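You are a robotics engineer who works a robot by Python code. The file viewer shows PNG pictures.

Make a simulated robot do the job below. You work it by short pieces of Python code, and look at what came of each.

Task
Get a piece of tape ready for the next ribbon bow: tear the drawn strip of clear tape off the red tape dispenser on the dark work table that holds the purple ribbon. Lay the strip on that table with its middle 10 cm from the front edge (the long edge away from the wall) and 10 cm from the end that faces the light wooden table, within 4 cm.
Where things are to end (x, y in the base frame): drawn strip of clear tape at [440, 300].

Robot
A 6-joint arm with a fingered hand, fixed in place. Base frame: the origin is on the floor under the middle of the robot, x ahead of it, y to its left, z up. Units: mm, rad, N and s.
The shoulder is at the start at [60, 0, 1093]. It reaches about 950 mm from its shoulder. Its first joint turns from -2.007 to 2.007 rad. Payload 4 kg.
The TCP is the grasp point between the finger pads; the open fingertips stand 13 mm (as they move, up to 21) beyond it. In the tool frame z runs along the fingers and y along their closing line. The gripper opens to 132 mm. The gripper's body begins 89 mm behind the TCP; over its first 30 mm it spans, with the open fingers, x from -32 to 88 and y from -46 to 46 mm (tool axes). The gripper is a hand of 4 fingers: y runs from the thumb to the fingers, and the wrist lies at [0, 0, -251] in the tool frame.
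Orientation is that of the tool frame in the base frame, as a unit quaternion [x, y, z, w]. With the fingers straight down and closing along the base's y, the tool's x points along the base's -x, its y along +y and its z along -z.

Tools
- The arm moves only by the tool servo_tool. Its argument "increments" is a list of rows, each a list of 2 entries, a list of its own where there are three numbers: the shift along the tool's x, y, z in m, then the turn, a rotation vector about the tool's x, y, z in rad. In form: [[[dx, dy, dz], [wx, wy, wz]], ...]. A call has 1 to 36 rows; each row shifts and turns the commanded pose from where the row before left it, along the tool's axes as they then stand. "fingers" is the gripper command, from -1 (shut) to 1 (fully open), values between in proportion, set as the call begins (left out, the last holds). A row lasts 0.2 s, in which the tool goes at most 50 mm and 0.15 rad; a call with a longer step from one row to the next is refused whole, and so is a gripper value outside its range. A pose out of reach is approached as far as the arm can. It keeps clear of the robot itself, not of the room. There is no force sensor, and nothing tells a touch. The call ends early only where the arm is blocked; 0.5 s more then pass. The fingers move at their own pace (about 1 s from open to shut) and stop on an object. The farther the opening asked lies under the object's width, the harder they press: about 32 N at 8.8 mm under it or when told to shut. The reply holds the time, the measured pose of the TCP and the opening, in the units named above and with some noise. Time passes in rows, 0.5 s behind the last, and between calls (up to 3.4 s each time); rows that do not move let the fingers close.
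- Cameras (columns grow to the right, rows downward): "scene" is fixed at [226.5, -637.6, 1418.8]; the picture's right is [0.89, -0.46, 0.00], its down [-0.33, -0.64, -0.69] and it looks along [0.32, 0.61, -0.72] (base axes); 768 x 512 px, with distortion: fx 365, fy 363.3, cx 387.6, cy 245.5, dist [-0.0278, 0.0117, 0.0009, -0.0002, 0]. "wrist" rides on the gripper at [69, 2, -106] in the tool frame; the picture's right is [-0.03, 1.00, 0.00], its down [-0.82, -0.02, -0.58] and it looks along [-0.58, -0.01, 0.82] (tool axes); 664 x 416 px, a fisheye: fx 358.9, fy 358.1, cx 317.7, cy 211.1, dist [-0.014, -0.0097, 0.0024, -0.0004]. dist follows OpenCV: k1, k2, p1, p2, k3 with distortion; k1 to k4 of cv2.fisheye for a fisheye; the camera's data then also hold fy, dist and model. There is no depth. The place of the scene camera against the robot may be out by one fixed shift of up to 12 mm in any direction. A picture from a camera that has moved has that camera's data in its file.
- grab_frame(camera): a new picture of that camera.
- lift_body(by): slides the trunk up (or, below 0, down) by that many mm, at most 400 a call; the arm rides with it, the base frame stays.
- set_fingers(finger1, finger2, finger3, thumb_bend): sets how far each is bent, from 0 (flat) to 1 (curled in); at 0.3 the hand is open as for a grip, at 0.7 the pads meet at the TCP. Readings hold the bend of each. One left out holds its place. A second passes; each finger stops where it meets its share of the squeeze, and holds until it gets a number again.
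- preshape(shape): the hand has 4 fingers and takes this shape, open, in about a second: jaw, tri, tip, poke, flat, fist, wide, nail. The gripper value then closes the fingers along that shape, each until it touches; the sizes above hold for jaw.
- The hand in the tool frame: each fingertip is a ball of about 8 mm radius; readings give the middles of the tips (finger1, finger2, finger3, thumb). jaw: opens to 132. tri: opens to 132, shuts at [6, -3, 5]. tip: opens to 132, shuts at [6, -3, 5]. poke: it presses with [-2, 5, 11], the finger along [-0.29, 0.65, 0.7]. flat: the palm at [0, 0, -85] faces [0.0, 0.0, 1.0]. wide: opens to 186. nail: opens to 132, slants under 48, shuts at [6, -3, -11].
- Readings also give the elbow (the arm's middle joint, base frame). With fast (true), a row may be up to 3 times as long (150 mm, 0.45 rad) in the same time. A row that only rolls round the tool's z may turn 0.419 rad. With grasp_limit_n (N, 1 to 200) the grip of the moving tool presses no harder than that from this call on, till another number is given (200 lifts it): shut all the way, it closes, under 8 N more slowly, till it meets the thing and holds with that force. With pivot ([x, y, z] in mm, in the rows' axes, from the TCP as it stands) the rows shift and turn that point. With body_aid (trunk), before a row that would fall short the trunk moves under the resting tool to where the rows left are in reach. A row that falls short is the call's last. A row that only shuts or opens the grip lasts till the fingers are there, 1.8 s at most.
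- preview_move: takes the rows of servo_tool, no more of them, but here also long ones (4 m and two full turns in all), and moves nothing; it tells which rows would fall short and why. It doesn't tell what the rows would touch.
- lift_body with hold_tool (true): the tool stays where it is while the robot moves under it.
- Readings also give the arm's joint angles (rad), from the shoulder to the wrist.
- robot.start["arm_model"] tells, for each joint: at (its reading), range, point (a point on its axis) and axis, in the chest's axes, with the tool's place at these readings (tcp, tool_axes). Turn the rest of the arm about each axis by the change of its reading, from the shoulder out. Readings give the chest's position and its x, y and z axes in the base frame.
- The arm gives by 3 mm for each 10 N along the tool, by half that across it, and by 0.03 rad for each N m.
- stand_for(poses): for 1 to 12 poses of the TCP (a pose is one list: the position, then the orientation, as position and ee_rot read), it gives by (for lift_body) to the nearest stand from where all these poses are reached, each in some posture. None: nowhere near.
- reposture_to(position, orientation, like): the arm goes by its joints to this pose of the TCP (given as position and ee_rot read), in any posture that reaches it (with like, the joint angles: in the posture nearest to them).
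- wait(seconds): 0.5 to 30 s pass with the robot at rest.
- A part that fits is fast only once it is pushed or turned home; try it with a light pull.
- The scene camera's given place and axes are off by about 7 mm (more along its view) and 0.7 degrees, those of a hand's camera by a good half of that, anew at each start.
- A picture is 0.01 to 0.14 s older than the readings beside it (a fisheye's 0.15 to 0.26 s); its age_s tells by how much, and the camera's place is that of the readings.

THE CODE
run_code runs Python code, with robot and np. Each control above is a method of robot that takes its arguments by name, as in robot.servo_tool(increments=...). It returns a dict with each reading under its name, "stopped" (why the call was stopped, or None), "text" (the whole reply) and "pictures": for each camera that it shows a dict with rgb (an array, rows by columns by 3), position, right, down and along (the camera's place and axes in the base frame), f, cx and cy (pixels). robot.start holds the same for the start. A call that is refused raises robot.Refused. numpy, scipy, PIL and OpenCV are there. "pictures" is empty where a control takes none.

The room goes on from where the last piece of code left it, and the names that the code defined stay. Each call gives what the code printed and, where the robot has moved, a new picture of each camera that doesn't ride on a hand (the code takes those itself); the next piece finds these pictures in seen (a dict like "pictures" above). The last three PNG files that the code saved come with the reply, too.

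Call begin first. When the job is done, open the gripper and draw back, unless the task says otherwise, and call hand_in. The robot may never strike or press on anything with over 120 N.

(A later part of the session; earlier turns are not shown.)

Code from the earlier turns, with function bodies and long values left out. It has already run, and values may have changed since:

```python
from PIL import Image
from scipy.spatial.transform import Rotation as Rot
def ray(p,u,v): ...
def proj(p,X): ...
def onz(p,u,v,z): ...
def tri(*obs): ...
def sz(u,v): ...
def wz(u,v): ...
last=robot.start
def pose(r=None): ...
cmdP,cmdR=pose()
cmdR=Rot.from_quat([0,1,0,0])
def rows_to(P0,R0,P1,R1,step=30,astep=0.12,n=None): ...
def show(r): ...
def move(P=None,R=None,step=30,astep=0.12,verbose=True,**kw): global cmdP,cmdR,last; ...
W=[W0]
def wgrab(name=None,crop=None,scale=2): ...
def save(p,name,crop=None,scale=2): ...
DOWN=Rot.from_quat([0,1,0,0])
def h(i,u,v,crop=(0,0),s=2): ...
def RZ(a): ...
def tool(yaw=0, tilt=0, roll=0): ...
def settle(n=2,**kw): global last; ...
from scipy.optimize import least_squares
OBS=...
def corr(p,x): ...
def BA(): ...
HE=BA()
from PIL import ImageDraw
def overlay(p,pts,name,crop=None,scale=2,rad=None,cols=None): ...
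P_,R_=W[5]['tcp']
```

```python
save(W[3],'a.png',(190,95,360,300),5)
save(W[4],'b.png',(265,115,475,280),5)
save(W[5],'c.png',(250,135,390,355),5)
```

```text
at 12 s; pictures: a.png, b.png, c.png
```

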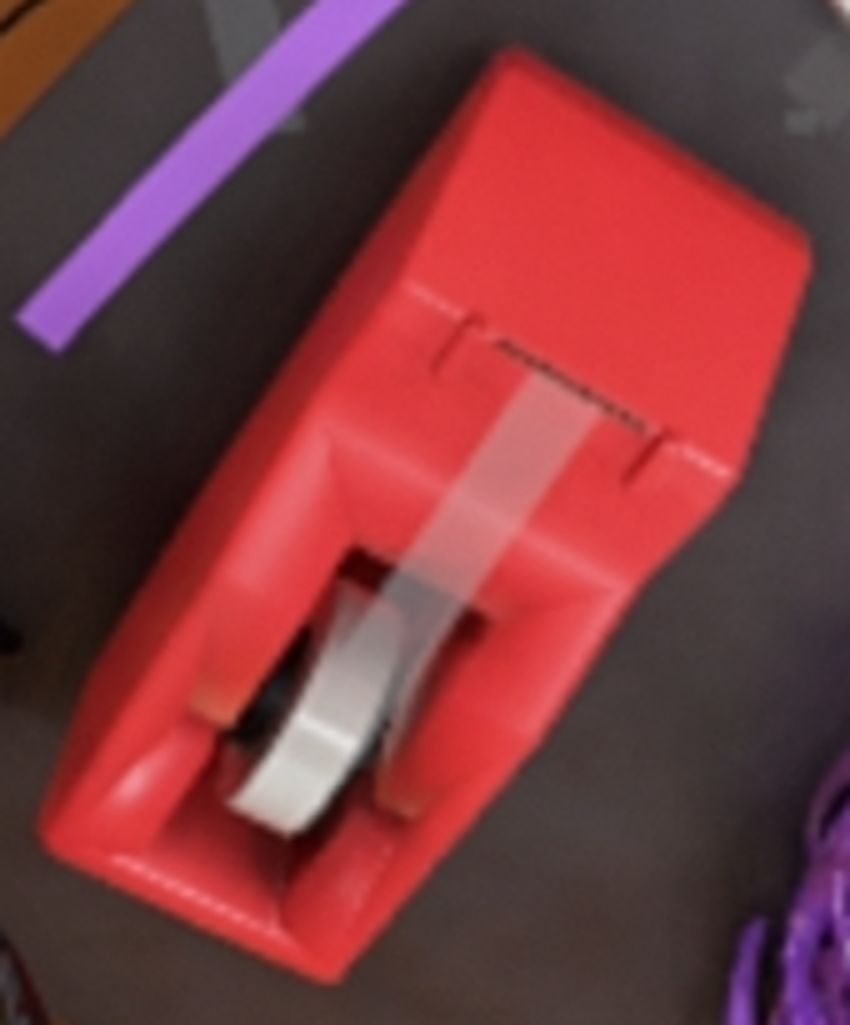

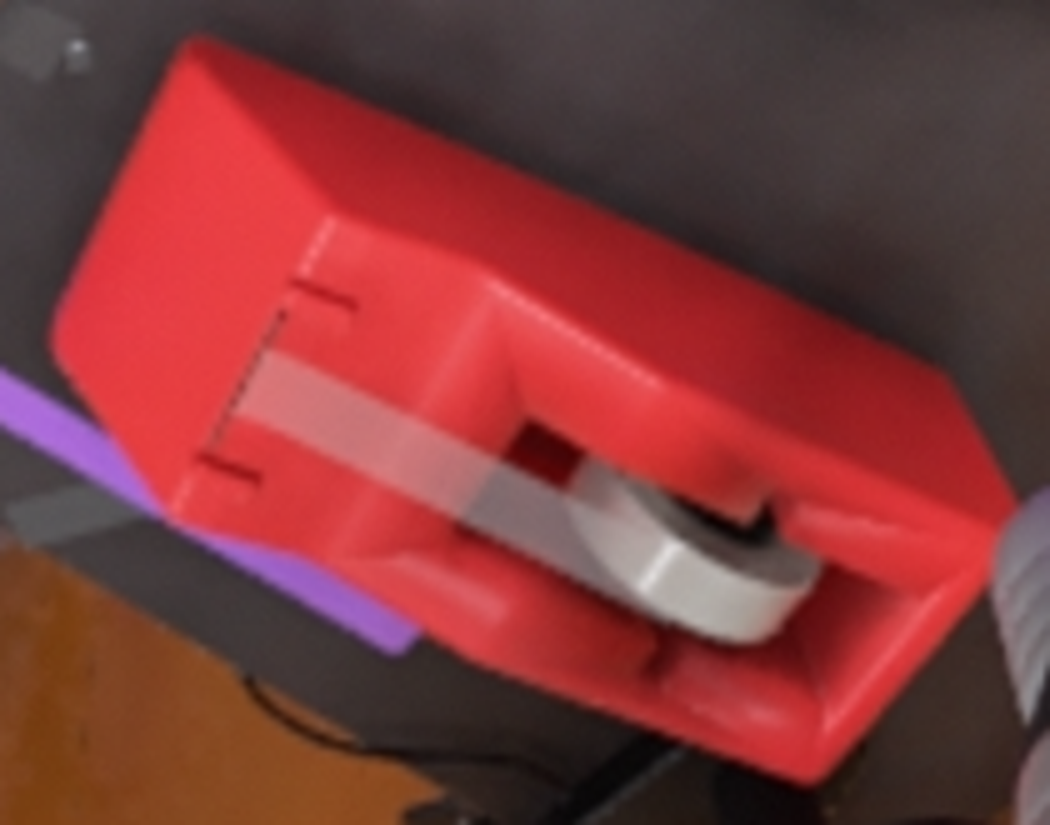

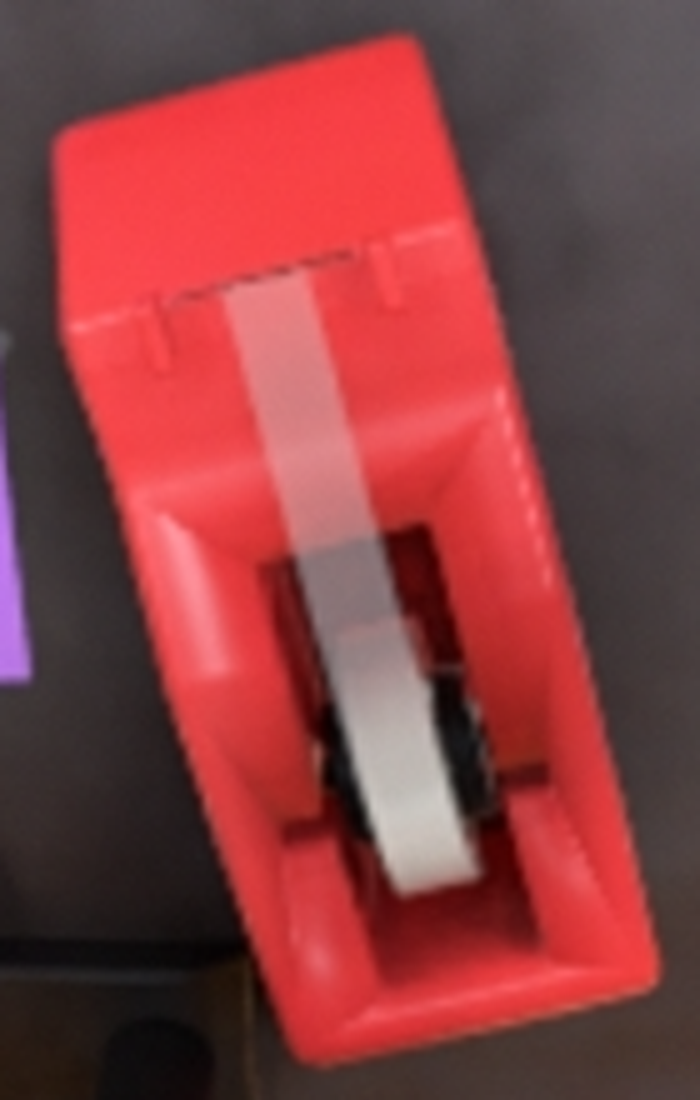

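```python
CR={2:(250,105),3:(190,95),4:(265,115),5:(250,135)}
def z5(i,u,v):
    _,a,b=h(i,u,v,CR[i],5); return (a*2+0.5,b*2+0.5)
D={
'tfL':{2:(250,403),3:(530,372),4:(234,413),5:(224,292)},
'tfR':{2:(333,379),3:(602,410),4:(268,350),5:(306,270)},
'cutL':{2:(200,409),3:(497,341),4:(210,447),5:(170,303)},
'cutR':{2:(382,364),3:(645,428),4:(285,312),5:(353,255)},
'topL':{2:(95,424),3:(405,286),4:(170,517),5:(65,330)},
'topR':{2:(495,330),3:(738,476),4:(333,215),5:(464,222)},
'dipL':{2:(160,580),3:(322,410),4:(322,562),5:(124,497)},
'dipR':{3:(636,590),4:(486,270),5:(506,382)},
'wellL':{2:(282,634),3:(355,545),4:(452,524),5:(258,563)},
'wellR':{2:(455,598),3:(492,620),4:(528,418),5:(428,522)},
'backL':{2:(325,1020),3:(45,840),4:(812,783),5:(308,1062)},
'backR':{2:(648,962),3:(335,980),5:(660,985)},
'frL':{2:(72,185),3:(512,55),4:(55,340),5:(58,140)},
'frR':{2:(445,85),3:(808,255),4:(192,45),5:(412,38)},
'shL':{2:(200,745),4:(468,660),5:(175,700)},
'shR':{3:(540,742),4:(672,385),5:(560,595)},
}
for k,o in D.items(): OBS[k]={i:z5(i,*uv) for i,uv in o.items()}
HE=BA()
def T(k): return tri(*[(corr(W[i],HE),)+h(i,*uv)[1:] for i,uv in OBS[k].items()])
F={k:T(k)[0] for k in D}
ax=(F['backL']+F['backR'])/2-(F['topL']+F['topR'])/2; ang=np.degrees(np.arctan2(ax[1],ax[0])); print(ang)
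O=(F['tfL']+F['tfR'])/2; print(O)
for k in D: print(k,RZ(-ang).apply(F[k]-O).round(1),T(k)[1])
```

```text
x [ 5.00400e-01 -3.13340e+00 -1.27142e+01 -5.00000e-04  5.70000e-03
 -2.40000e-03] rms 0.8205179112140246
sd [0.6242 0.6351 1.1607 0.002  0.002  0.0029]
rod2i [545.6 347.2 723.5]
rod1i [495.7 347.  722.9]
rod1o [495.5 119.3 723.2]
rod2o [545.5 119.9 724.9]
rib [690.4 228.8 719.4]
dot [755.7 214.8 736.2]
hub [744.9 251.8 849.6]
tfL [608.7 275.2 769.3]
tfR [605.8 286.8 768.7]
loose [550.8 371.5 733.3]
ribn [340.9 217.2 721.4]
cutL [609.7 267.9 769.2]
cutR [603.7 293.3 768.5]
topL [613.4 252.9 768. ]
topR [599.4 309.2 767.2]
dipL [638.7 259.9 766.7]
dipR [623.5 315.2 765.5]
wellL [649.4 278.8 769. ]
wellR [642.7 303.1 770.8]
backL [733.1 282.7 777.2]
backR [721.3 340.6 775.6]
frL [590.9 246.8 729.3]
frR [576.8 304.  728.1]
shL [666.4 265.9 776.7]
shR [652.2 322.3 775.6]
14.214664937164212
[607.4  280.95 768.9 ]
tfL [ 0.  -6.   0.3] [0.9, 1.0, 0.7, 0.7]
tfR [-0.   6.  -0.3] [0.9, 0.8, 0.6, 0.4]
cutL [ -1.  -13.1   0.4] [1.0, 0.5, 0.5, 0.1]
cutR [-0.5 13.  -0.5] [1.1, 0.8, 0.6, 0.3]
topL [ -1.2 -28.6  -0.9] [0.6, 0.3, 0.4, 0.4]
topR [-0.8 29.3 -1.8] [0.9, 0.7, 0.5, 0.2]
dipL [ 25.1 -28.   -1.3] [2.3, 1.4, 1.1, 0.4]
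dipR [24.2 29.1 -3.5] [1.2, 0.8, 0.4]
wellL [ 40.3 -12.3  -0.2] [1.3, 0.7, 1.4, 0.5]
wellR [39.9 12.9  1.6] [1.8, 1.3, 0.9, 0.5]
backL [122.1 -29.1   8.3] [1.1, 1.2, 1.0, 1.1]
backR [125.2  29.8   6.4] [1.0, 1.2, 0.3]
frL [-24.3 -29.3 -39.6] [1.8, 1.5, 0.4, 0.1]
frR [-23.9  29.8 -40.5] [1.6, 0.9, 0.8, 0.5]
shL [ 52.1 -28.7   9.3] [0.3, 1.8, 1.6]
shR [53.6 29.1  6.6] [0.5, 0.3, 0.3]
at 12 s; pictures: none, as the robot has not moved
```

```python
move([560,230,900],tool(40,0),fingers=-0.1)
R1=tool(82,38)
cam=np.array([605,85,835.])
P1=cam-R1.apply([69,2,-106]); print(P1, P1+R1.apply([0,0,-251]))
print(robot.preview_move(increments=rows_to(cmdP,cmdR,P1+[0,0,70],R1))['text'])
```

```text
t 14.2 pos [560.3, 232.2, 899.4] rot [-0.342, 0.94, 0.0, -0.002] w 52.2 stopped None
   err [ 0.3  2.2 -0.6] [-0.0014  0.0038  0.0002]
[623.63021202 203.19025343 793.95150192] [602.12364933  50.16310848 991.74220107]
would fall short: row 6, 7, 8, 9 (row 6: joint 6 at its end (1 is at the shoulder); short by 6.0 mm and 0.087 rad; another posture of the arm reaches the last pose; with body_aid the robot looks for a place from which the rows are in reach)
fingertips at the last pose, as now bent (base frame): [[586.0, 198.0, 848.0], [590.0, 226.0, 870.0], [661.0, 216.0, 870.0], [658.0, 188.0, 848.0]]
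at 14 s; pictures: scene
```

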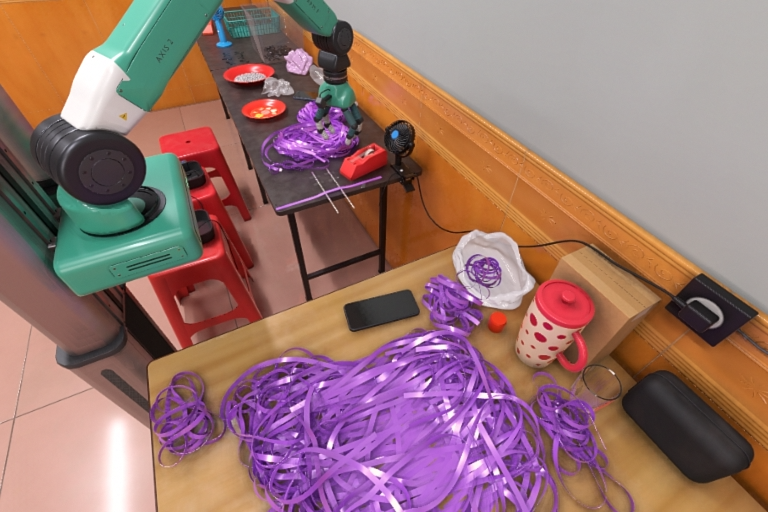

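```python
print(last['text'])
tgt=np.array([635,288,775.])
for yaw,tilt in [(70,25),(60,35),(55,38),(65,15),(-75,35),(-75,25)]:
    R1=tool(yaw,tilt); el=np.radians(50-tilt)
    cam=tgt-215*np.array([np.cos(el)*np.cos(np.radians(yaw)),np.cos(el)*np.sin(np.radians(yaw)),-np.sin(el)])
    P1=cam-R1.apply([69,2,-106])
    print(yaw,tilt,P1.round(),robot.preview_move(increments=rows_to(cmdP,cmdR,P1,R1))['text'])
```

```text
time: 14.2
position: [560.3, 232.2, 899.4]
ee_rot: [-0.342, 0.94, 0.0, -0.002]
width: 52.2
shape: jaw
bend: [0.55, 0.55, 0.55, 0.53]
fingertips: [[18.6, 31.6, 4.9], [-18.6, 31.9, 5.0], [-18.5, -32.0, 5.3], [17.6, -35.5, 5.2]]
joint angles: [-0.435, 0.819, 0.0, 1.518, 0.0, 0.81, -1.834]
elbow: [342.0, 131.0, 1330.9]
joints allow a turn about the tool's z of: [4.712, -1.047]
trunk travel left (down, up): [-800.0, 190.0]
chest position: [-1.2, -0.2, 1092.7]
chest axes: [[1.0, 0.0, -0.0002], [0.0, 1.0, 0.0], [0.0002, 0.0, 1.0]]
70 25 [607. 205. 799.] would fall short: row 5, 6 (row 5: joint 6 at its end (1 is at the shoulder); short by 7.0 mm and 0.052 rad; another posture of the arm reaches the last pose; with body_aid the robot looks for a place from which the rows are in reach)
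fingertips at the last pose, as now bent (base frame): [[568.0, 205.0, 786.0], [579.0, 235.0, 802.0], [647.0, 211.0, 802.0], [636.0, 180.0, 786.0]]
60 35 [592. 209. 783.] would fall short: row 4, 5, 6 (row 4: joint 6 at its end (1 is at the shoulder); short by 8.0 mm and 0.052 rad; another posture of the arm reaches the last pose; with body_aid the robot looks for a place from which the rows are in reach)
fingertips at the last pose, as now bent (base frame): [[554.0, 217.0, 768.0], [569.0, 243.0, 789.0], [631.0, 207.0, 789.0], [617.0, 181.0, 768.0]]
55 38 [585. 213. 779.] would fall short: row 4, 5, 6 (row 4: joint 6 at its end (1 is at the shoulder); short by 13.0 mm and 0.087 rad; another posture of the arm reaches the last pose; with body_aid the robot looks for a place from which the rows are in reach)
fingertips at the last pose, as now bent (base frame): [[548.0, 225.0, 763.0], [565.0, 248.0, 785.0], [624.0, 207.0, 785.0], [608.0, 183.0, 763.0]]
65 15 [602. 213. 814.] every row is in reach
fingertips at the last pose, as now bent (base frame): [[562.0, 214.0, 804.0], [577.0, 246.0, 813.0], [642.0, 215.0, 813.0], [628.0, 183.0, 804.0]]
-75 35 [610. 375. 783.] would fall short: row 17, 18 (row 17: the arm is stretched; short by 11.0 mm and 0.105 rad; no clear posture reaches the last pose from here; it does with the tool turned by [0.436, -0.192, 0.209] rad about the base axes; with body_aid the robot looks for a place from which the rows are in reach)
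fingertips at the last pose, as now bent (base frame): [[641.0, 396.0, 769.0], [649.0, 368.0, 789.0], [579.0, 349.0, 789.0], [571.0, 378.0, 768.0]]
-75 25 [610. 372. 799.] would fall short: row 17 (row 17: the arm is stretched; short by 10.0 mm and 0.105 rad; no clear posture reaches the last pose from here; it does with the tool turned by [0.436, -0.227, 0.157] rad about the base axes; with body_aid the robot looks for a place from which the rows are in reach)
fingertips at the last pose, as now bent (base frame): [[641.0, 396.0, 786.0], [650.0, 364.0, 801.0], [580.0, 346.0, 801.0], [571.0, 377.0, 786.0]]
at 14 s; pictures: scene
```

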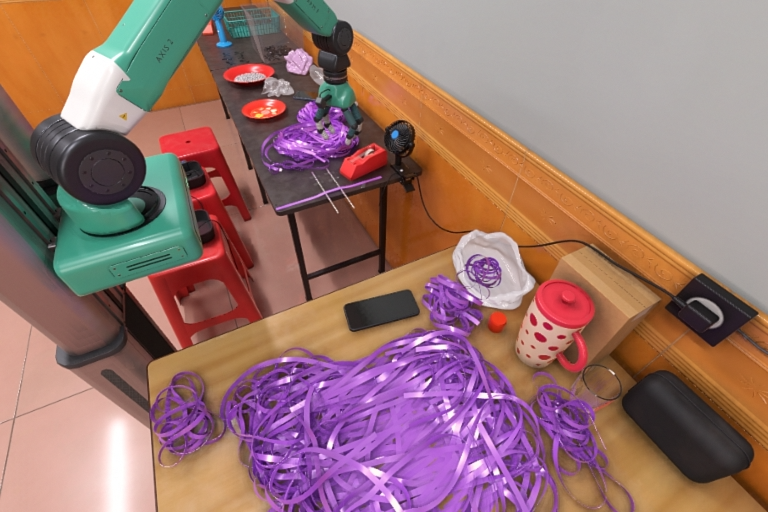

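```python
R1=tool(68,10)
move([595,165,880],R1,fingers=0.8)
print(robot.preview_move(increments=rows_to(cmdP,cmdR,np.array([595,165,785.]),R1))['text'])
move([595,165,785],R1,step=20); settle()
p=wgrab('a.png')
uv=proj(corr(p,HE),[640,288,770])[0]; print(uv)
CR[len(W)-1]=(int(uv[0])-110,int(uv[1])-70)
c=CR[len(W)-1]; save(p,'b.png',(c[0],c[1],c[0]+240,c[1]+130),5)
```

```text
t 15.8 pos [595.8, 165.0, 878.7] rot [-0.558, 0.825, 0.05, 0.072] w 117.4 stopped None
   err [ 0.8  0.  -1.3] [-0.0026 -0.001  -0.0023]
every row is in reach
fingertips at the last pose, as now bent (base frame): [[526.0, 175.0, 776.0], [539.0, 208.0, 783.0], [665.0, 158.0, 783.0], [651.0, 125.0, 775.0]]
t 17.3 pos [594.6, 165.2, 783.1] rot [-0.557, 0.826, 0.05, 0.071] w 117.4 stopped None
   err [-0.4  0.2 -1.9] [-0.0035  0.0007  0.0005]
W index 6
[325.72564858 323.83129803]
at 18 s; pictures: scene, a.png, b.png
```

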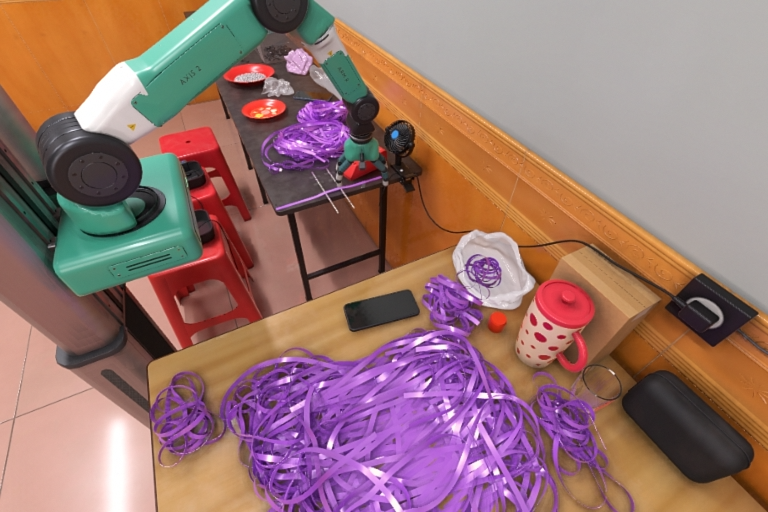

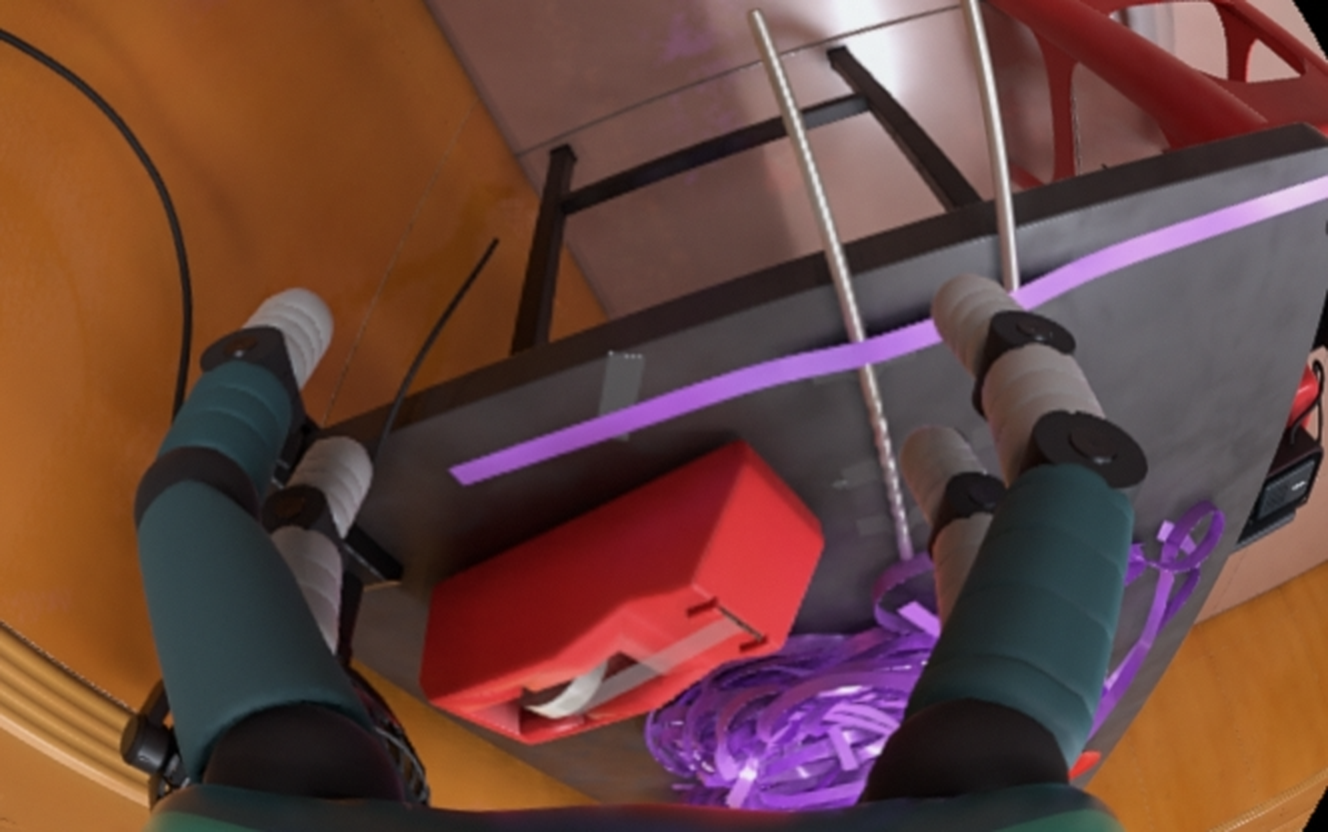

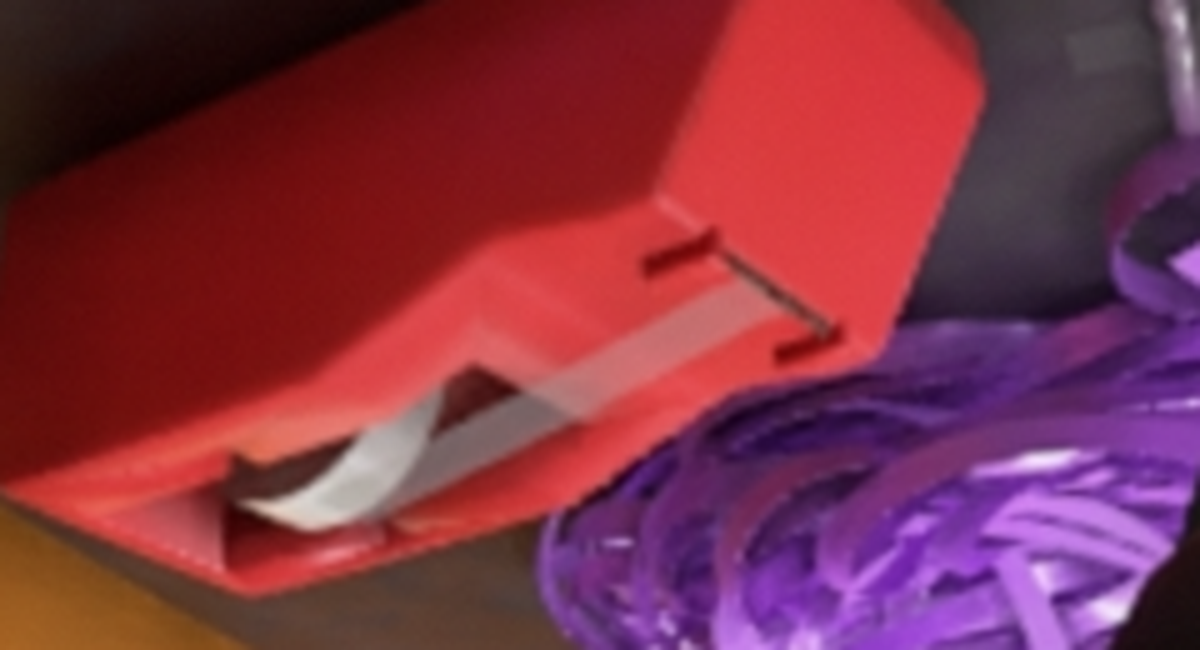

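```python
for k,uv in dict(tfL=(738,279),tfR=(783,311),cutL=(720,252),cutR=(830,332),topL=(657,196),topR=(878,355),dipL=(485,243),dipR=(722,402),wellL=(477,364),wellR=(585,420),shL=(305,383),backR=(255,597)).items():
    OBS[k][6]=z5(6,*uv)
OBS['rib'][6]=(456,476); OBS['rod2o'][6]=(756,12)
HE=BA()
F={k:T(k)[0] for k in D}
O=(F['tfL']+F['tfR'])/2; print(O)
for k in D: print(k,RZ(-ang).apply(F[k]-O).round(1),T(k)[1])
EDG=[(6,-1,(738,279)),(6,-1,(520,392)),(6,1,(783,311)),(6,1,(385,515)),(5,-1,(224,292)),(5,-1,(320,630)),(5,1,(306,270)),(5,1,(400,600)),(4,-1,(234,413)),(4,-1,(600,588)),(4,1,(268,350)),(4,1,(560,487)),(3,-1,(530,372)),(3,-1,(385,585)),(3,1,(602,410)),(3,1,(420,670))]
def fe(z):
    o=O+RZ(ang).apply([0,z[0],z[1]]); Rr=RZ(z[2])*Rot.from_euler('y',-z[3],degrees=True)
    r=[]
    for i,sd,uv in EDG:
        a,d=ray(corr(W[i],HE),*h(i,*uv,CR[i],5)[1:])
        b=o+Rr.apply([0,sd*z[4]/2,0]); n=np.cross(d,Rr.apply([1,0,0])); r.append((b-a)@n/np.linalg.norm(n))
    return r
s=least_squares(fe,[0,0,ang,10,12]); print(s.x.round(2),np.round(s.fun,1))
move([595,165,880],R1,step=25)
```

```text
x [ 1.1301e+00 -3.5898e+00 -8.9450e+00 -1.6000e-03  3.6000e-03 -4.2000e-03] rms 0.8692388288299311
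sd [0.3969 0.4851 0.6393 0.0015 0.0015 0.0016]
rod2i [546.5 346.4 723.3]
rod1i [497.3 346.2 722.3]
rod1o [497.1 120.  721.7]
rod2o [546.5 120.5 723.5]
rib [690.  229.5 719.4]
dot [753.7 215.9 737. ]
hub [742.9 252.6 848.7]
tfL [609.1 275.5 769.4]
tfR [606.  286.9 769.2]
loose [551.7 370.3 733.4]
ribn [342.8 216.6 720. ]
cutL [609.8 268.3 769.3]
cutR [603.  293.6 770.4]
topL [613.1 253.5 768.4]
topR [599.2 308.9 768.1]
dipL [638.4 260.2 765.8]
dipR [623.2 314.8 767.1]
wellL [647.7 279.2 771.7]
wellR [641.6 303.1 771.8]
backL [731.2 283.  777.3]
backR [717.  339.2 778.7]
frL [591.1 247.5 730.5]
frR [577.3 303.7 729.1]
shL [665.9 266.3 777.1]
shR [651.4 321.9 775.8]
[607.5  281.15 769.25]
tfL [ 0.  -5.9  0.1] [0.9, 0.9, 0.8, 0.8, 0.6]
tfR [-0.   5.9 -0.1] [0.8, 0.8, 0.7, 0.6, 1.0]
cutL [ -1.  -12.9   0. ] [1.0, 0.4, 0.6, 0.0, 0.1]
cutR [-1.3 13.1  1. ] [0.9, 1.5, 0.1, 0.5, 0.8]
topL [ -1.3 -28.1  -0.9] [0.6, 0.3, 0.4, 0.4, 0.3]
topR [-1.2 28.9 -1.2] [0.8, 0.9, 0.3, 0.3, 0.3]
dipL [ 25.1 -27.9  -2.9] [2.8, 1.0, 0.9, 0.3, 1.1]
dipR [23.6 28.7 -2.4] [1.0, 1.2, 0.6, 1.1]
wellL [ 38.6 -11.7   1.9] [0.8, 1.3, 1.9, 0.2, 0.9]
wellR [38.7 13.   2.4] [1.6, 1.7, 0.7, 0.4, 0.4]
backL [120.  -28.6   8.2] [1.0, 1.1, 1.0, 1.2]
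backR [120.3  29.2   9.2] [0.6, 1.6, 0.6, 0.6]
frL [-24.  -28.8 -38.8] [1.8, 1.5, 0.5, 0.2]
frR [-23.7  29.3 -39.9] [1.5, 0.9, 0.8, 0.4]
shL [ 52.2 -28.9   8.1] [0.1, 2.3, 1.3, 1.2]
shR [52.6 28.7  6.5] [0.5, 0.2, 0.3]
[-0.18 -0.22 14.7   9.61 12.02] [ 0.4  0.   0.1  0.5  0.9  0.6  0.6  0.7 -0.2 -0.2 -0.3  0.3 -0.5 -0.9
 -0.6 -1. ]
t 19.0 pos [594.3, 165.9, 879.1] rot [-0.557, 0.826, 0.049, 0.072] w 117.5 stopped None
   err [-0.7  0.9 -0.9] [-0.0007  0.0001  0.0003]
at 19 s; pictures: scene
```

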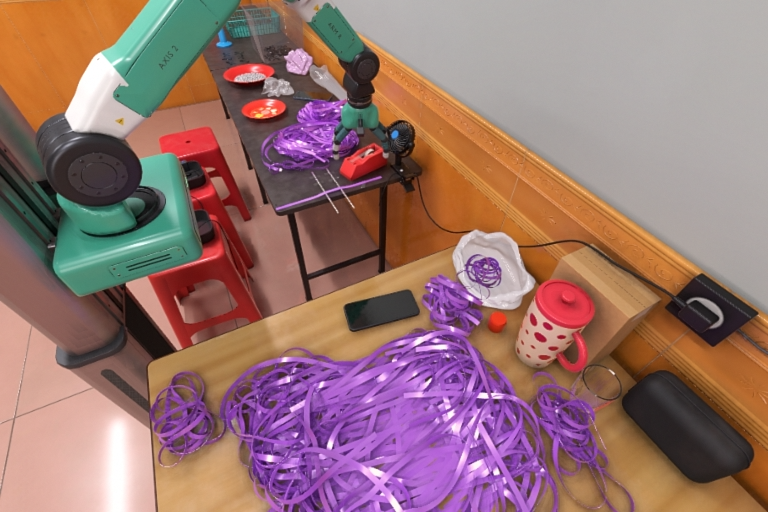

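```python
move([520,260,900],tool(14.5))
last=robot.preshape(shape='nail'); print(last['text'])
ims=[]
for f in [-0.3,-0.5,-0.65,-0.8,-1]:
    settle(4,fingers=f); print(f,last['width'],last['bend'],last['fingertips'])
    p=wgrab(); ims.append(p['rgb'])
Image.fromarray(np.vstack([np.hstack(ims[1:3]),np.hstack(ims[3:5])])).save('a.png')
```

```text
t 21.0 pos [518.6, 261.5, 899.6] rot [-0.126, 0.992, -0.002, -0.001] w 117.5 stopped None
   err [-1.4  1.5 -0.4] [0.0037 0.0025 0.0004]
time: 21.9
position: [518.8, 261.6, 899.5]
ee_rot: [-0.127, 0.992, -0.002, -0.001]
width: 131.9
shape: nail
bend: [0.3, 0.3, 0.3, 0.3]
fingertips: [[17.9, 74.5, 5.3], [-17.7, 74.0, 4.5], [-18.4, -73.5, 4.8], [17.9, -74.2, 5.4]]
joint angles: [-0.52, 0.77, 0.0, 1.63, -0.005, 0.745, -1.3]
elbow: [321.6, 147.5, 1351.0]
trunk travel left (down, up): [-800.0, 190.0]
chest position: [-1.4, -0.2, 1092.7]
chest axes: [[1.0, 0.0, 0.0], [0.0, 1.0, 0.0], [0.0, 0.0, 1.0]]
-0.3 44.3 [0.6, 0.6, 0.6, 0.43] [[18.4, 30.8, -11.6], [-17.6, 31.0, -11.1], [-18.2, -30.9, -11.0], [18.4, -30.3, -11.1]]
W index 7
-0.5 31.4 [0.65, 0.65, 0.65, 0.49] [[18.2, 24.7, -11.0], [-17.9, 25.0, -11.1], [-17.9, -24.1, -11.1], [17.8, -24.2, -10.5]]
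W index 8
-0.65 22.0 [0.69, 0.69, 0.69, 0.52] [[18.6, 19.0, -11.2], [-18.5, 19.2, -11.1], [-17.9, -19.0, -11.1], [18.4, -20.7, -11.2]]
W index 9
-0.8 12.6 [0.72, 0.72, 0.72, 0.56] [[17.8, 14.0, -10.7], [-17.9, 14.1, -11.2], [-18.3, -13.8, -11.7], [17.6, -14.5, -11.2]]
W index 10
-1 0.1 [0.76, 0.76, 0.76, 0.87] [[17.7, 4.9, -12.8], [-17.8, 5.0, -11.9], [-18.0, -6.0, -12.2], [17.5, -5.5, -11.7]]
W index 11
at 30 s; pictures: scene, a.png
```

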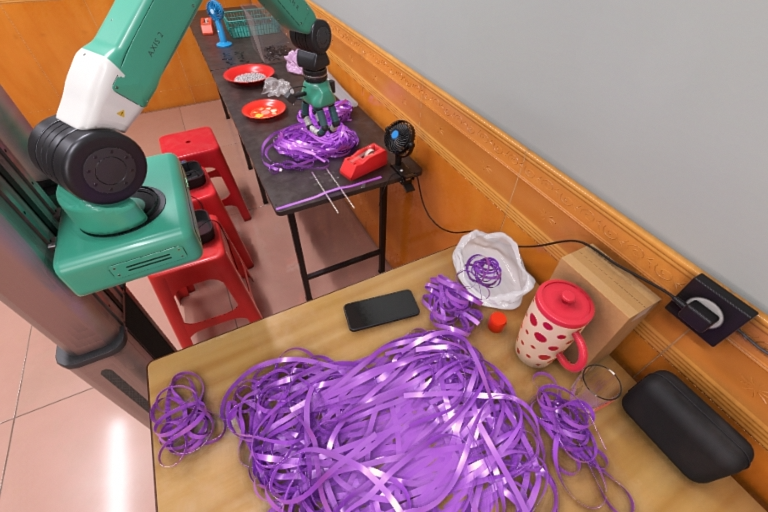

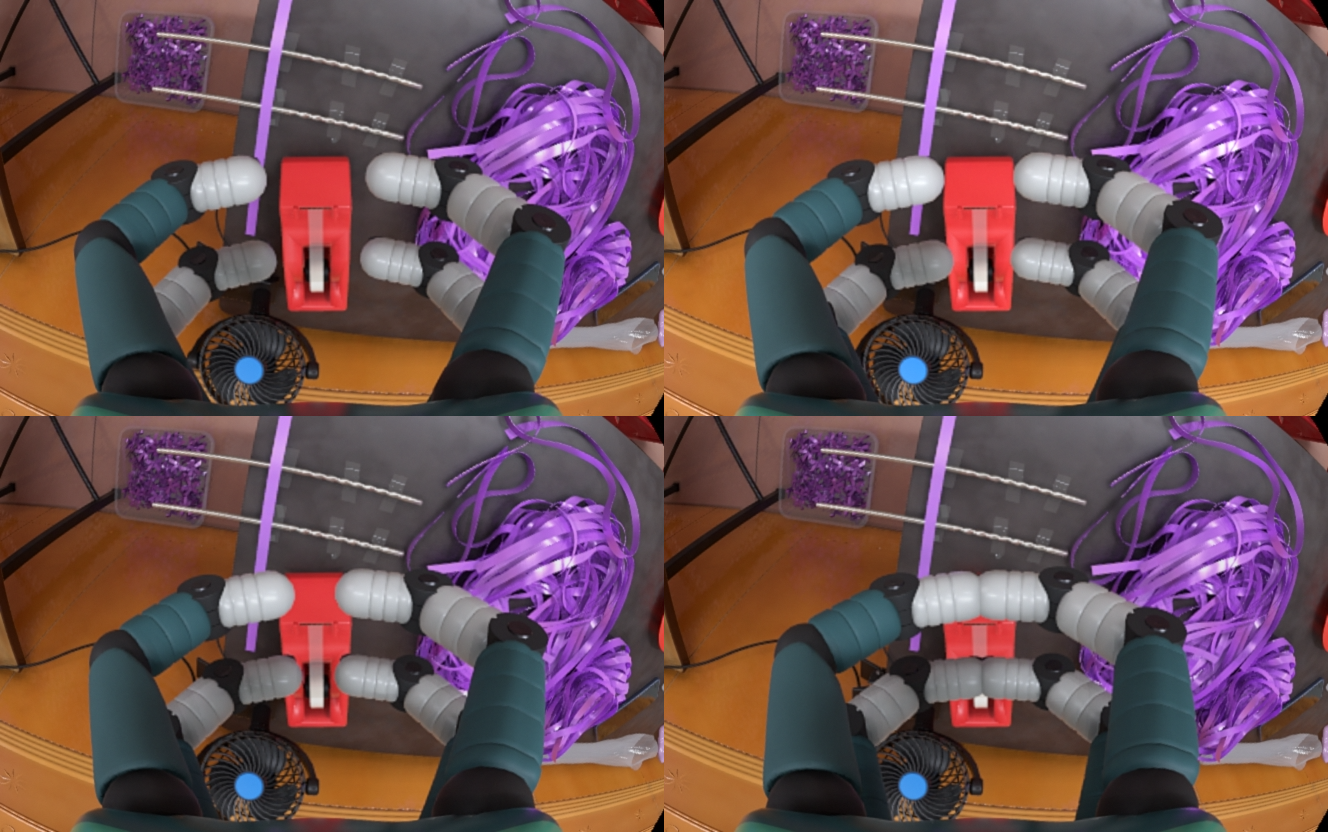

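```python
save(W[9],'b.png',(160,130,500,320),4)
last=robot.preshape(shape='tip')
ims=[]
for f in [-0.65,-1]:
    settle(4,fingers=f); print(f,last['width'],last['bend'],last['fingertips'])
    p=wgrab(); ims.append(p['rgb'])
Image.fromarray(np.hstack(ims)).save('a.png')
```

```text
-0.65 22.4 [0.64, 0.63, 0.63, 0.63] [[17.8, 18.4, 4.6], [-18.1, 18.4, 4.2], [-18.3, -19.4, 4.8], [18.4, -19.4, 5.2]]
W index 12
-1 0.0 [0.71, 0.71, 0.72, 0.7] [[18.2, 6.6, 4.6], [-17.5, 4.8, 4.0], [-18.1, -3.8, 5.2], [18.6, -2.8, 3.6]]
W index 13
at 36 s; pictures: scene, b.png, a.png
```

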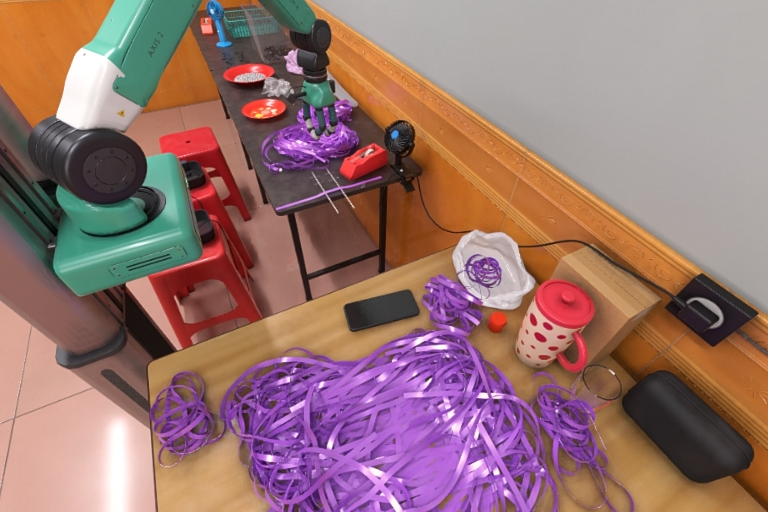

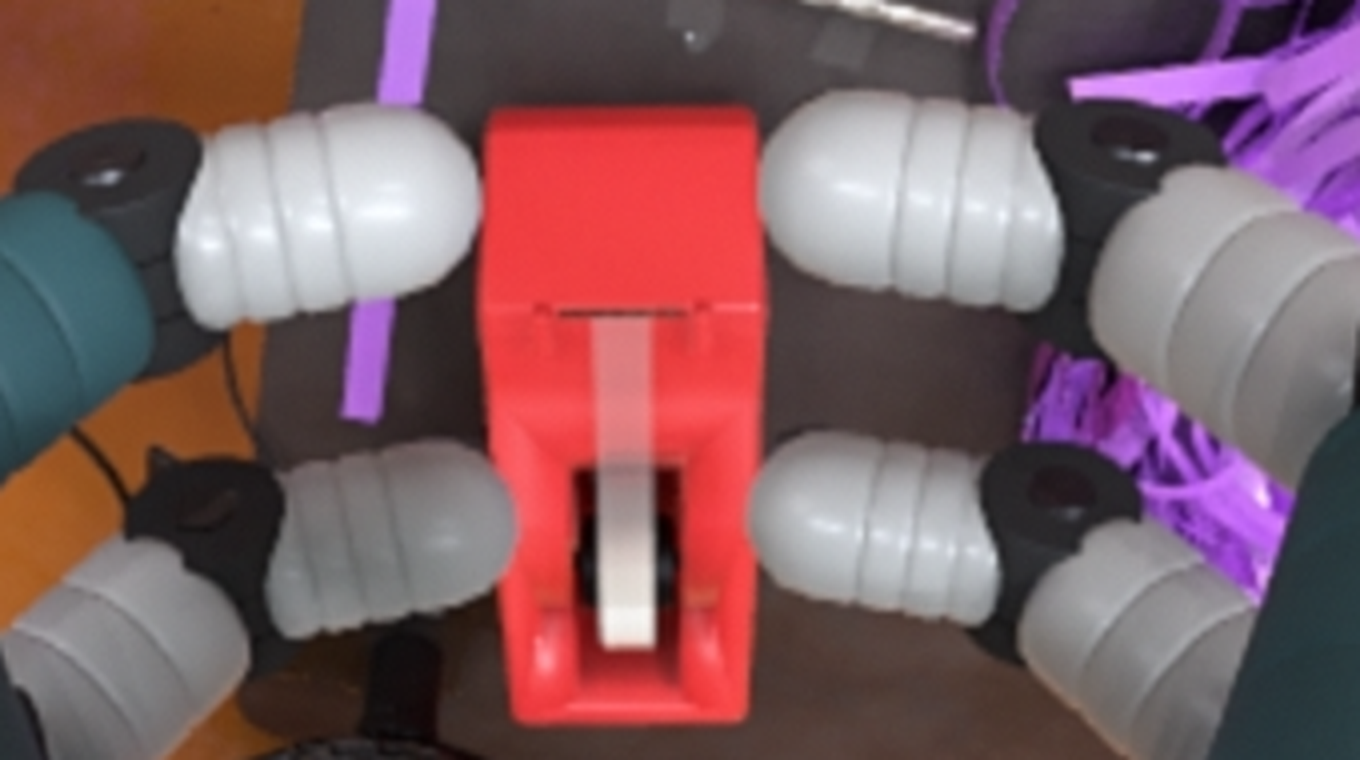

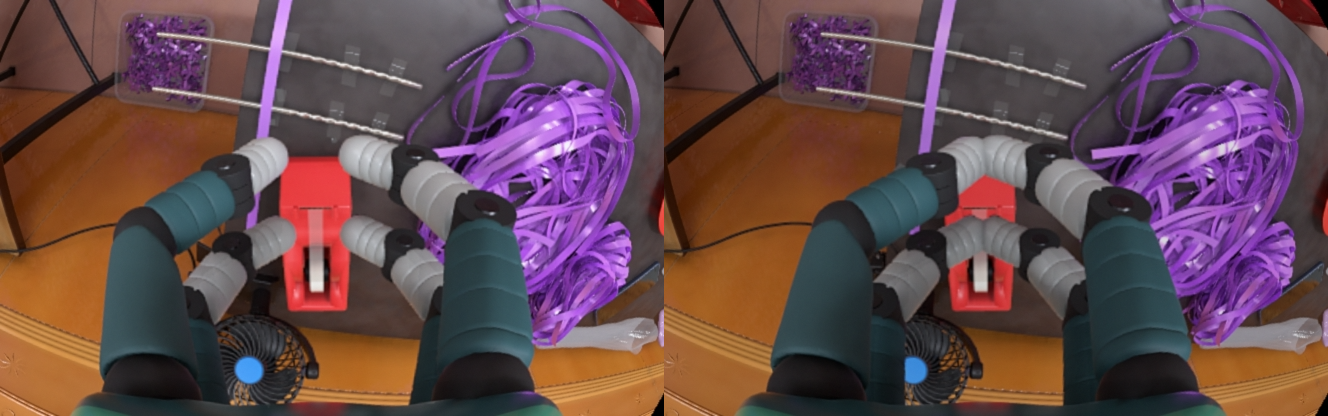

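```python
last=robot.preshape(shape='nail')
settle(5,fingers=-0.6)
HD=14.5
def Dw(s,t,z): return O+RZ(HD).apply([s,t,z])
def Dl(X): return RZ(-HD).apply(np.array(X)-O)
def tipsW(r=None):
    r=r or last; P,R=pose(r); return P+R.apply(np.array(r['fingertips']))
def precise(P,R=None,tol=0.6,it=4,step=15,**kw):
    P=np.array(P,float); R=R or cmdR
    move(P,R,step=step,verbose=False,**kw)
    for i in range(it):
        if last['stopped']: break
        e=P-pose()[0]
        if np.abs(e).max()<tol: break
        move(cmdP+0.8*e,R,verbose=False)
    show(last); print('  err',(pose()[0]-P).round(1),'cmd off',(cmdP-P).round(1))
RG=tool(HD)
PG=Dw(22,0,5.2)-RG.apply([-18,0,-11]); print(PG)
move(PG+[0,0,70],RG)
precise(PG+[0,0,25],RG)
print(Dl(tipsW()).round(1))
p=wgrab()
q=corr(p,HE)
pts=[Dw(0,-6,0),Dw(0,6,0),Dw(22,-6,3.7),Dw(22,6,3.7),Dw(50,-6,8.4),Dw(50,6,8.4),F['topL'],F['topR'],F['wellL'],F['wellR'],F['backL'],F['backR']]+list(tipsW())
overlay(q,pts,'a.png',(180,90,460,380),4)
```

```text
[611.37259056 282.15152002 763.45      ]
t 41.0 pos [608.8, 281.4, 834.4] rot [-0.126, 0.992, 0.001, 0.0] w 25.7 stopped None
   err [-2.6 -0.8  0.9] [-0.002  -0.0003  0.0004]
t 44.2 pos [610.7, 282.1, 788.3] rot [-0.126, 0.992, 0.001, 0.0] w 25.7 stopped None
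  err [-0.7 -0.1 -0.2] cmd off [-0.  -0.6 -0.2]
[[-14.6  21.   29.9]
 [ 21.9  20.7  30.3]
 [ 21.4 -21.1  29.8]
 [-14.8 -20.8  29.3]]
W index 14
at 44 s; pictures: scene, a.png
```

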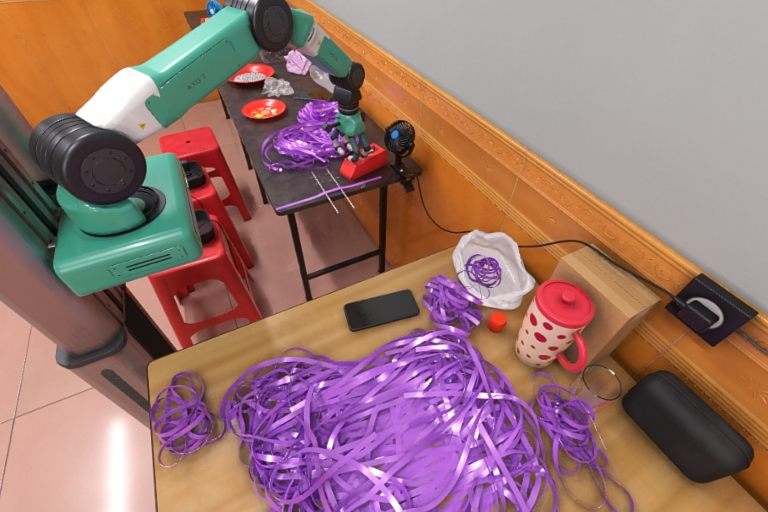

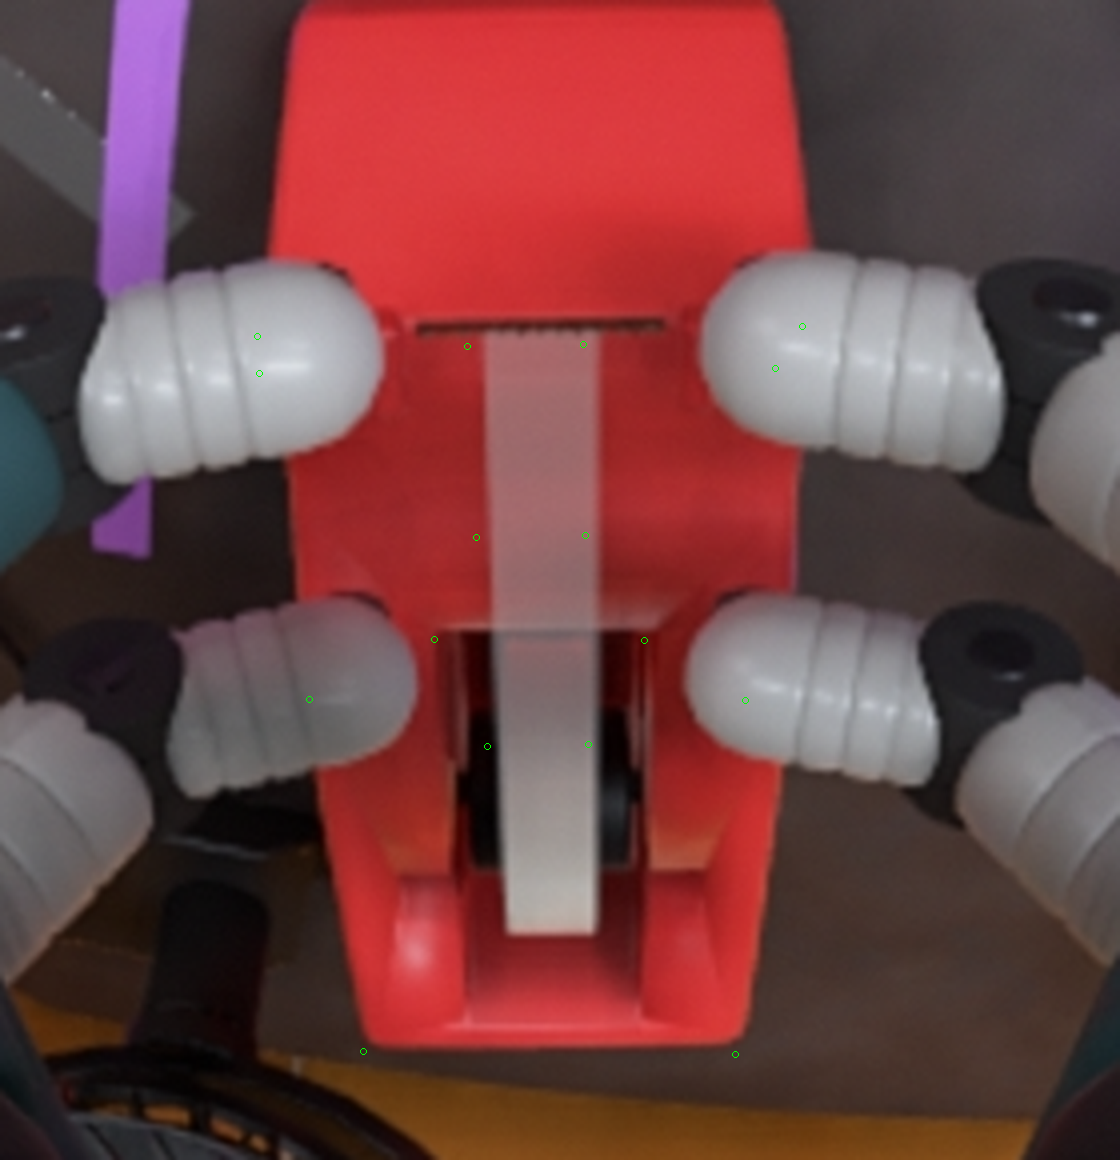

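```python
def zc(u,v,c,s): return ((c[0]+(u+0.5)/s-0.5)*2+0.5,(c[1]+(v+0.5)/s-0.5)*2+0.5)
for k,uv in dict(tfL=(485,333),tfR=(600,331),cutL=(417,332),cutR=(665,327),wellL=(440,630),wellR=(657,628),backL=(368,1045),backR=(744,1040)).items():
    OBS[k][14]=zc(*uv,(180,90),4)
TIPOBS=[([18,20.85,-11.1],zc(797,348,(180,90),4)),([-18,20.85,-11.1],zc(770,677,(180,90),4)),([-18,-20.85,-11.1],zc(335,680,(180,90),4)),([18,-20.85,-11.1],zc(290,357,(180,90),4)),
 ([18,74.2,5],(998,313)),([-18,74.2,5],(961,458)),([-18,-74.2,5],(314,469)),([18,-74.2,5],(270,327))]
def BA2():
    names=list(OBS)
    X0=np.array([T(k)[0] for k in names]); idx=sorted({i for k in names for i in OBS[k]})
    n0=6+3*len(idx)
    def f(z):
        r=[z[:3]/5*0.6,z[3:6]/0.008*0.6,z[6:n0]/0.7*0.6]
        Q={}
        for m,i in enumerate(idx):
            Q[i]=corr(W[i],z); Q[i]['position']=Q[i]['position']+z[6+3*m:9+3*m]
        for j,k in enumerate(names):
            for i,uv in OBS[k].items():
                r.append(proj(Q[i],z[n0+3*j:n0+3+3*j])[0]-np.array(h(i,*uv)[1:]))
        P_,R_=W[14]['tcp']; q=corr(W[14],z)
        for t,uv in TIPOBS: r.append(proj(q,P_+R_.apply(t))[0]-np.array(h(14,*uv)[1:]))
        return np.concatenate(r)
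    s=least_squares(f,np.r_[HE,np.zeros(n0-6),X0.ravel()],loss='soft_l1',x_scale='jac')
    print('x',s.x[:6].round(4),'rms',np.sqrt(np.mean(s.fun[n0:]**2)),'tips',s.fun[-16:].round(1))
    print(s.x[6:n0].reshape(-1,3).round(1))
    return s.x[:6],{k:s.x[n0+3*j:n0+3+3*j] for j,k in enumerate(names)}
HE2,F2=BA2()
for k in F2: print(k,F2[k].round(1),Dl(F2[k]).round(1))
print(W[14]['tcp'][0],W[14]['position'])
```

```text
x [-1.60250e+00 -8.32300e-01 -1.25043e+01  4.20000e-03  8.00000e-03
 -3.30000e-03] rms 0.6114191243592054 tips [-0.7  0.2 -1.2 -1.7  1.  -0.7  0.8  0.3  0.7  1.4  0.3 -0.5 -1.2 -0.3
 -1.   1.4]
[[ 0.7 -0.4  0.7]
 [-0.5 -1.1 -0.4]
 [ 0.1 -0.  -0.6]
 [-1.   0.5  0.7]
 [ 1.5  0.9  1. ]
 [-0.2  0.5 -0.5]
 [-0.9 -0.1 -1.5]
 [ 0.6 -0.3  0.3]]
rod2i [546.  345.9 724.4] [-43.3  78.1 -44.8]
rod1i [496.1 345.7 724. ] [-91.7  90.4 -45.3]
rod1o [496.4 117.8 723.8] [-148.5 -130.3  -45.4]
rod2o [546.4 118.3 724.9] [ -99.9 -142.3  -44.4]
rib [690.4 228.1 720.4] [ 67.  -72.2 -48.9]
dot [757.  213.7 735.1] [ 127.8 -102.8  -34.1]
hub [747.4 250.  848.6] [127.6 -65.2  79.4]
tfL [609.4 274.5 770.8] [ 0.1 -7.   1.6]
tfR [606.3 286.  770.7] [0.1 5.  1.4]
loose [551.3 370.2 734.2] [-32.1 100.3 -35. ]
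ribn [341.7 215.8 723. ] [-273.7    3.3  -46.3]
cutL [610.3 267.4 770.9] [ -0.7 -14.    1.6]
cutR [603.5 292.6 771.7] [-1.  12.   2.4]
topL [613.6 252.3 769.9] [ -1.3 -29.5   0.7]
topR [599.6 308.2 769.3] [-0.9 28.1  0.1]
dipL [639.2 259.1 767.4] [ 25.2 -29.3  -1.8]
dipR [624.  314.3 768.3] [24.3 27.9 -1. ]
wellL [648.5 277.8 773.1] [ 38.8 -13.5   3.9]
wellR [642.5 302.5 772.9] [39.2 11.9  3.7]
backL [732.4 281.8 778.9] [121.  -30.6   9.7]
backR [717.9 338.5 779.4] [121.3  27.9  10.2]
frL [591.4 246.1 731.2] [-24.4 -29.9 -38.1]
frR [577.3 303.1 730.4] [-23.8  28.8 -38.9]
shL [666.6 264.8 778.5] [ 53.1 -30.6   9.2]
shR [652.2 321.4 777.9] [53.4 27.8  8.6]
[610.7 282.1 788.3] [543.5 267.5 892.5]
at 44 s; pictures: none, as the robot has not moved
```

```python
HE=HE2; F=F2; O=np.array([607.8,280.3,770.3])
PG=Dw(22,0,5.2)-RG.apply([-18,0,-11]); print(PG)
precise(PG+[0,0,10],RG,step=5)
for dz in [-3,-3,-2]:
    move(cmdP+[0,0,dz],verbose=False); print(np.round(pose()[0]-cmdP,1),last['bend'],last['width'],Dl(tipsW()).round(1).tolist())
p=wgrab('a.png',(180,90,460,380),4)
```

```text
[611.67259056 281.30152002 764.5       ]
t 45.5 pos [611.2, 281.3, 774.7] rot [-0.126, 0.992, 0.001, 0.0] w 25.7 stopped None
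  err [-0.5 -0.   0.2] cmd off [0.5 0.2 0.9]
[-1.2 -0.5  0.7] [0.67, 0.67, 0.67, 0.52] 25.7 [[-14.7, 20.8, 13.6], [21.8, 20.5, 14.0], [21.3, -21.3, 13.6], [-14.9, -21.0, 13.1]]
[-0.4  1.6  0. ] [0.67, 0.67, 0.67, 0.52] 25.7 [[-13.4, 22.6, 9.9], [23.1, 22.3, 10.3], [22.6, -19.5, 9.9], [-13.6, -19.2, 9.4]]
[0.1 0.  0.1] [0.67, 0.67, 0.67, 0.52] 25.7 [[-13.3, 20.9, 8.0], [23.2, 20.6, 8.4], [22.6, -21.2, 8.0], [-13.6, -20.9, 7.5]]
W index 15
at 47 s; pictures: scene, a.png
```

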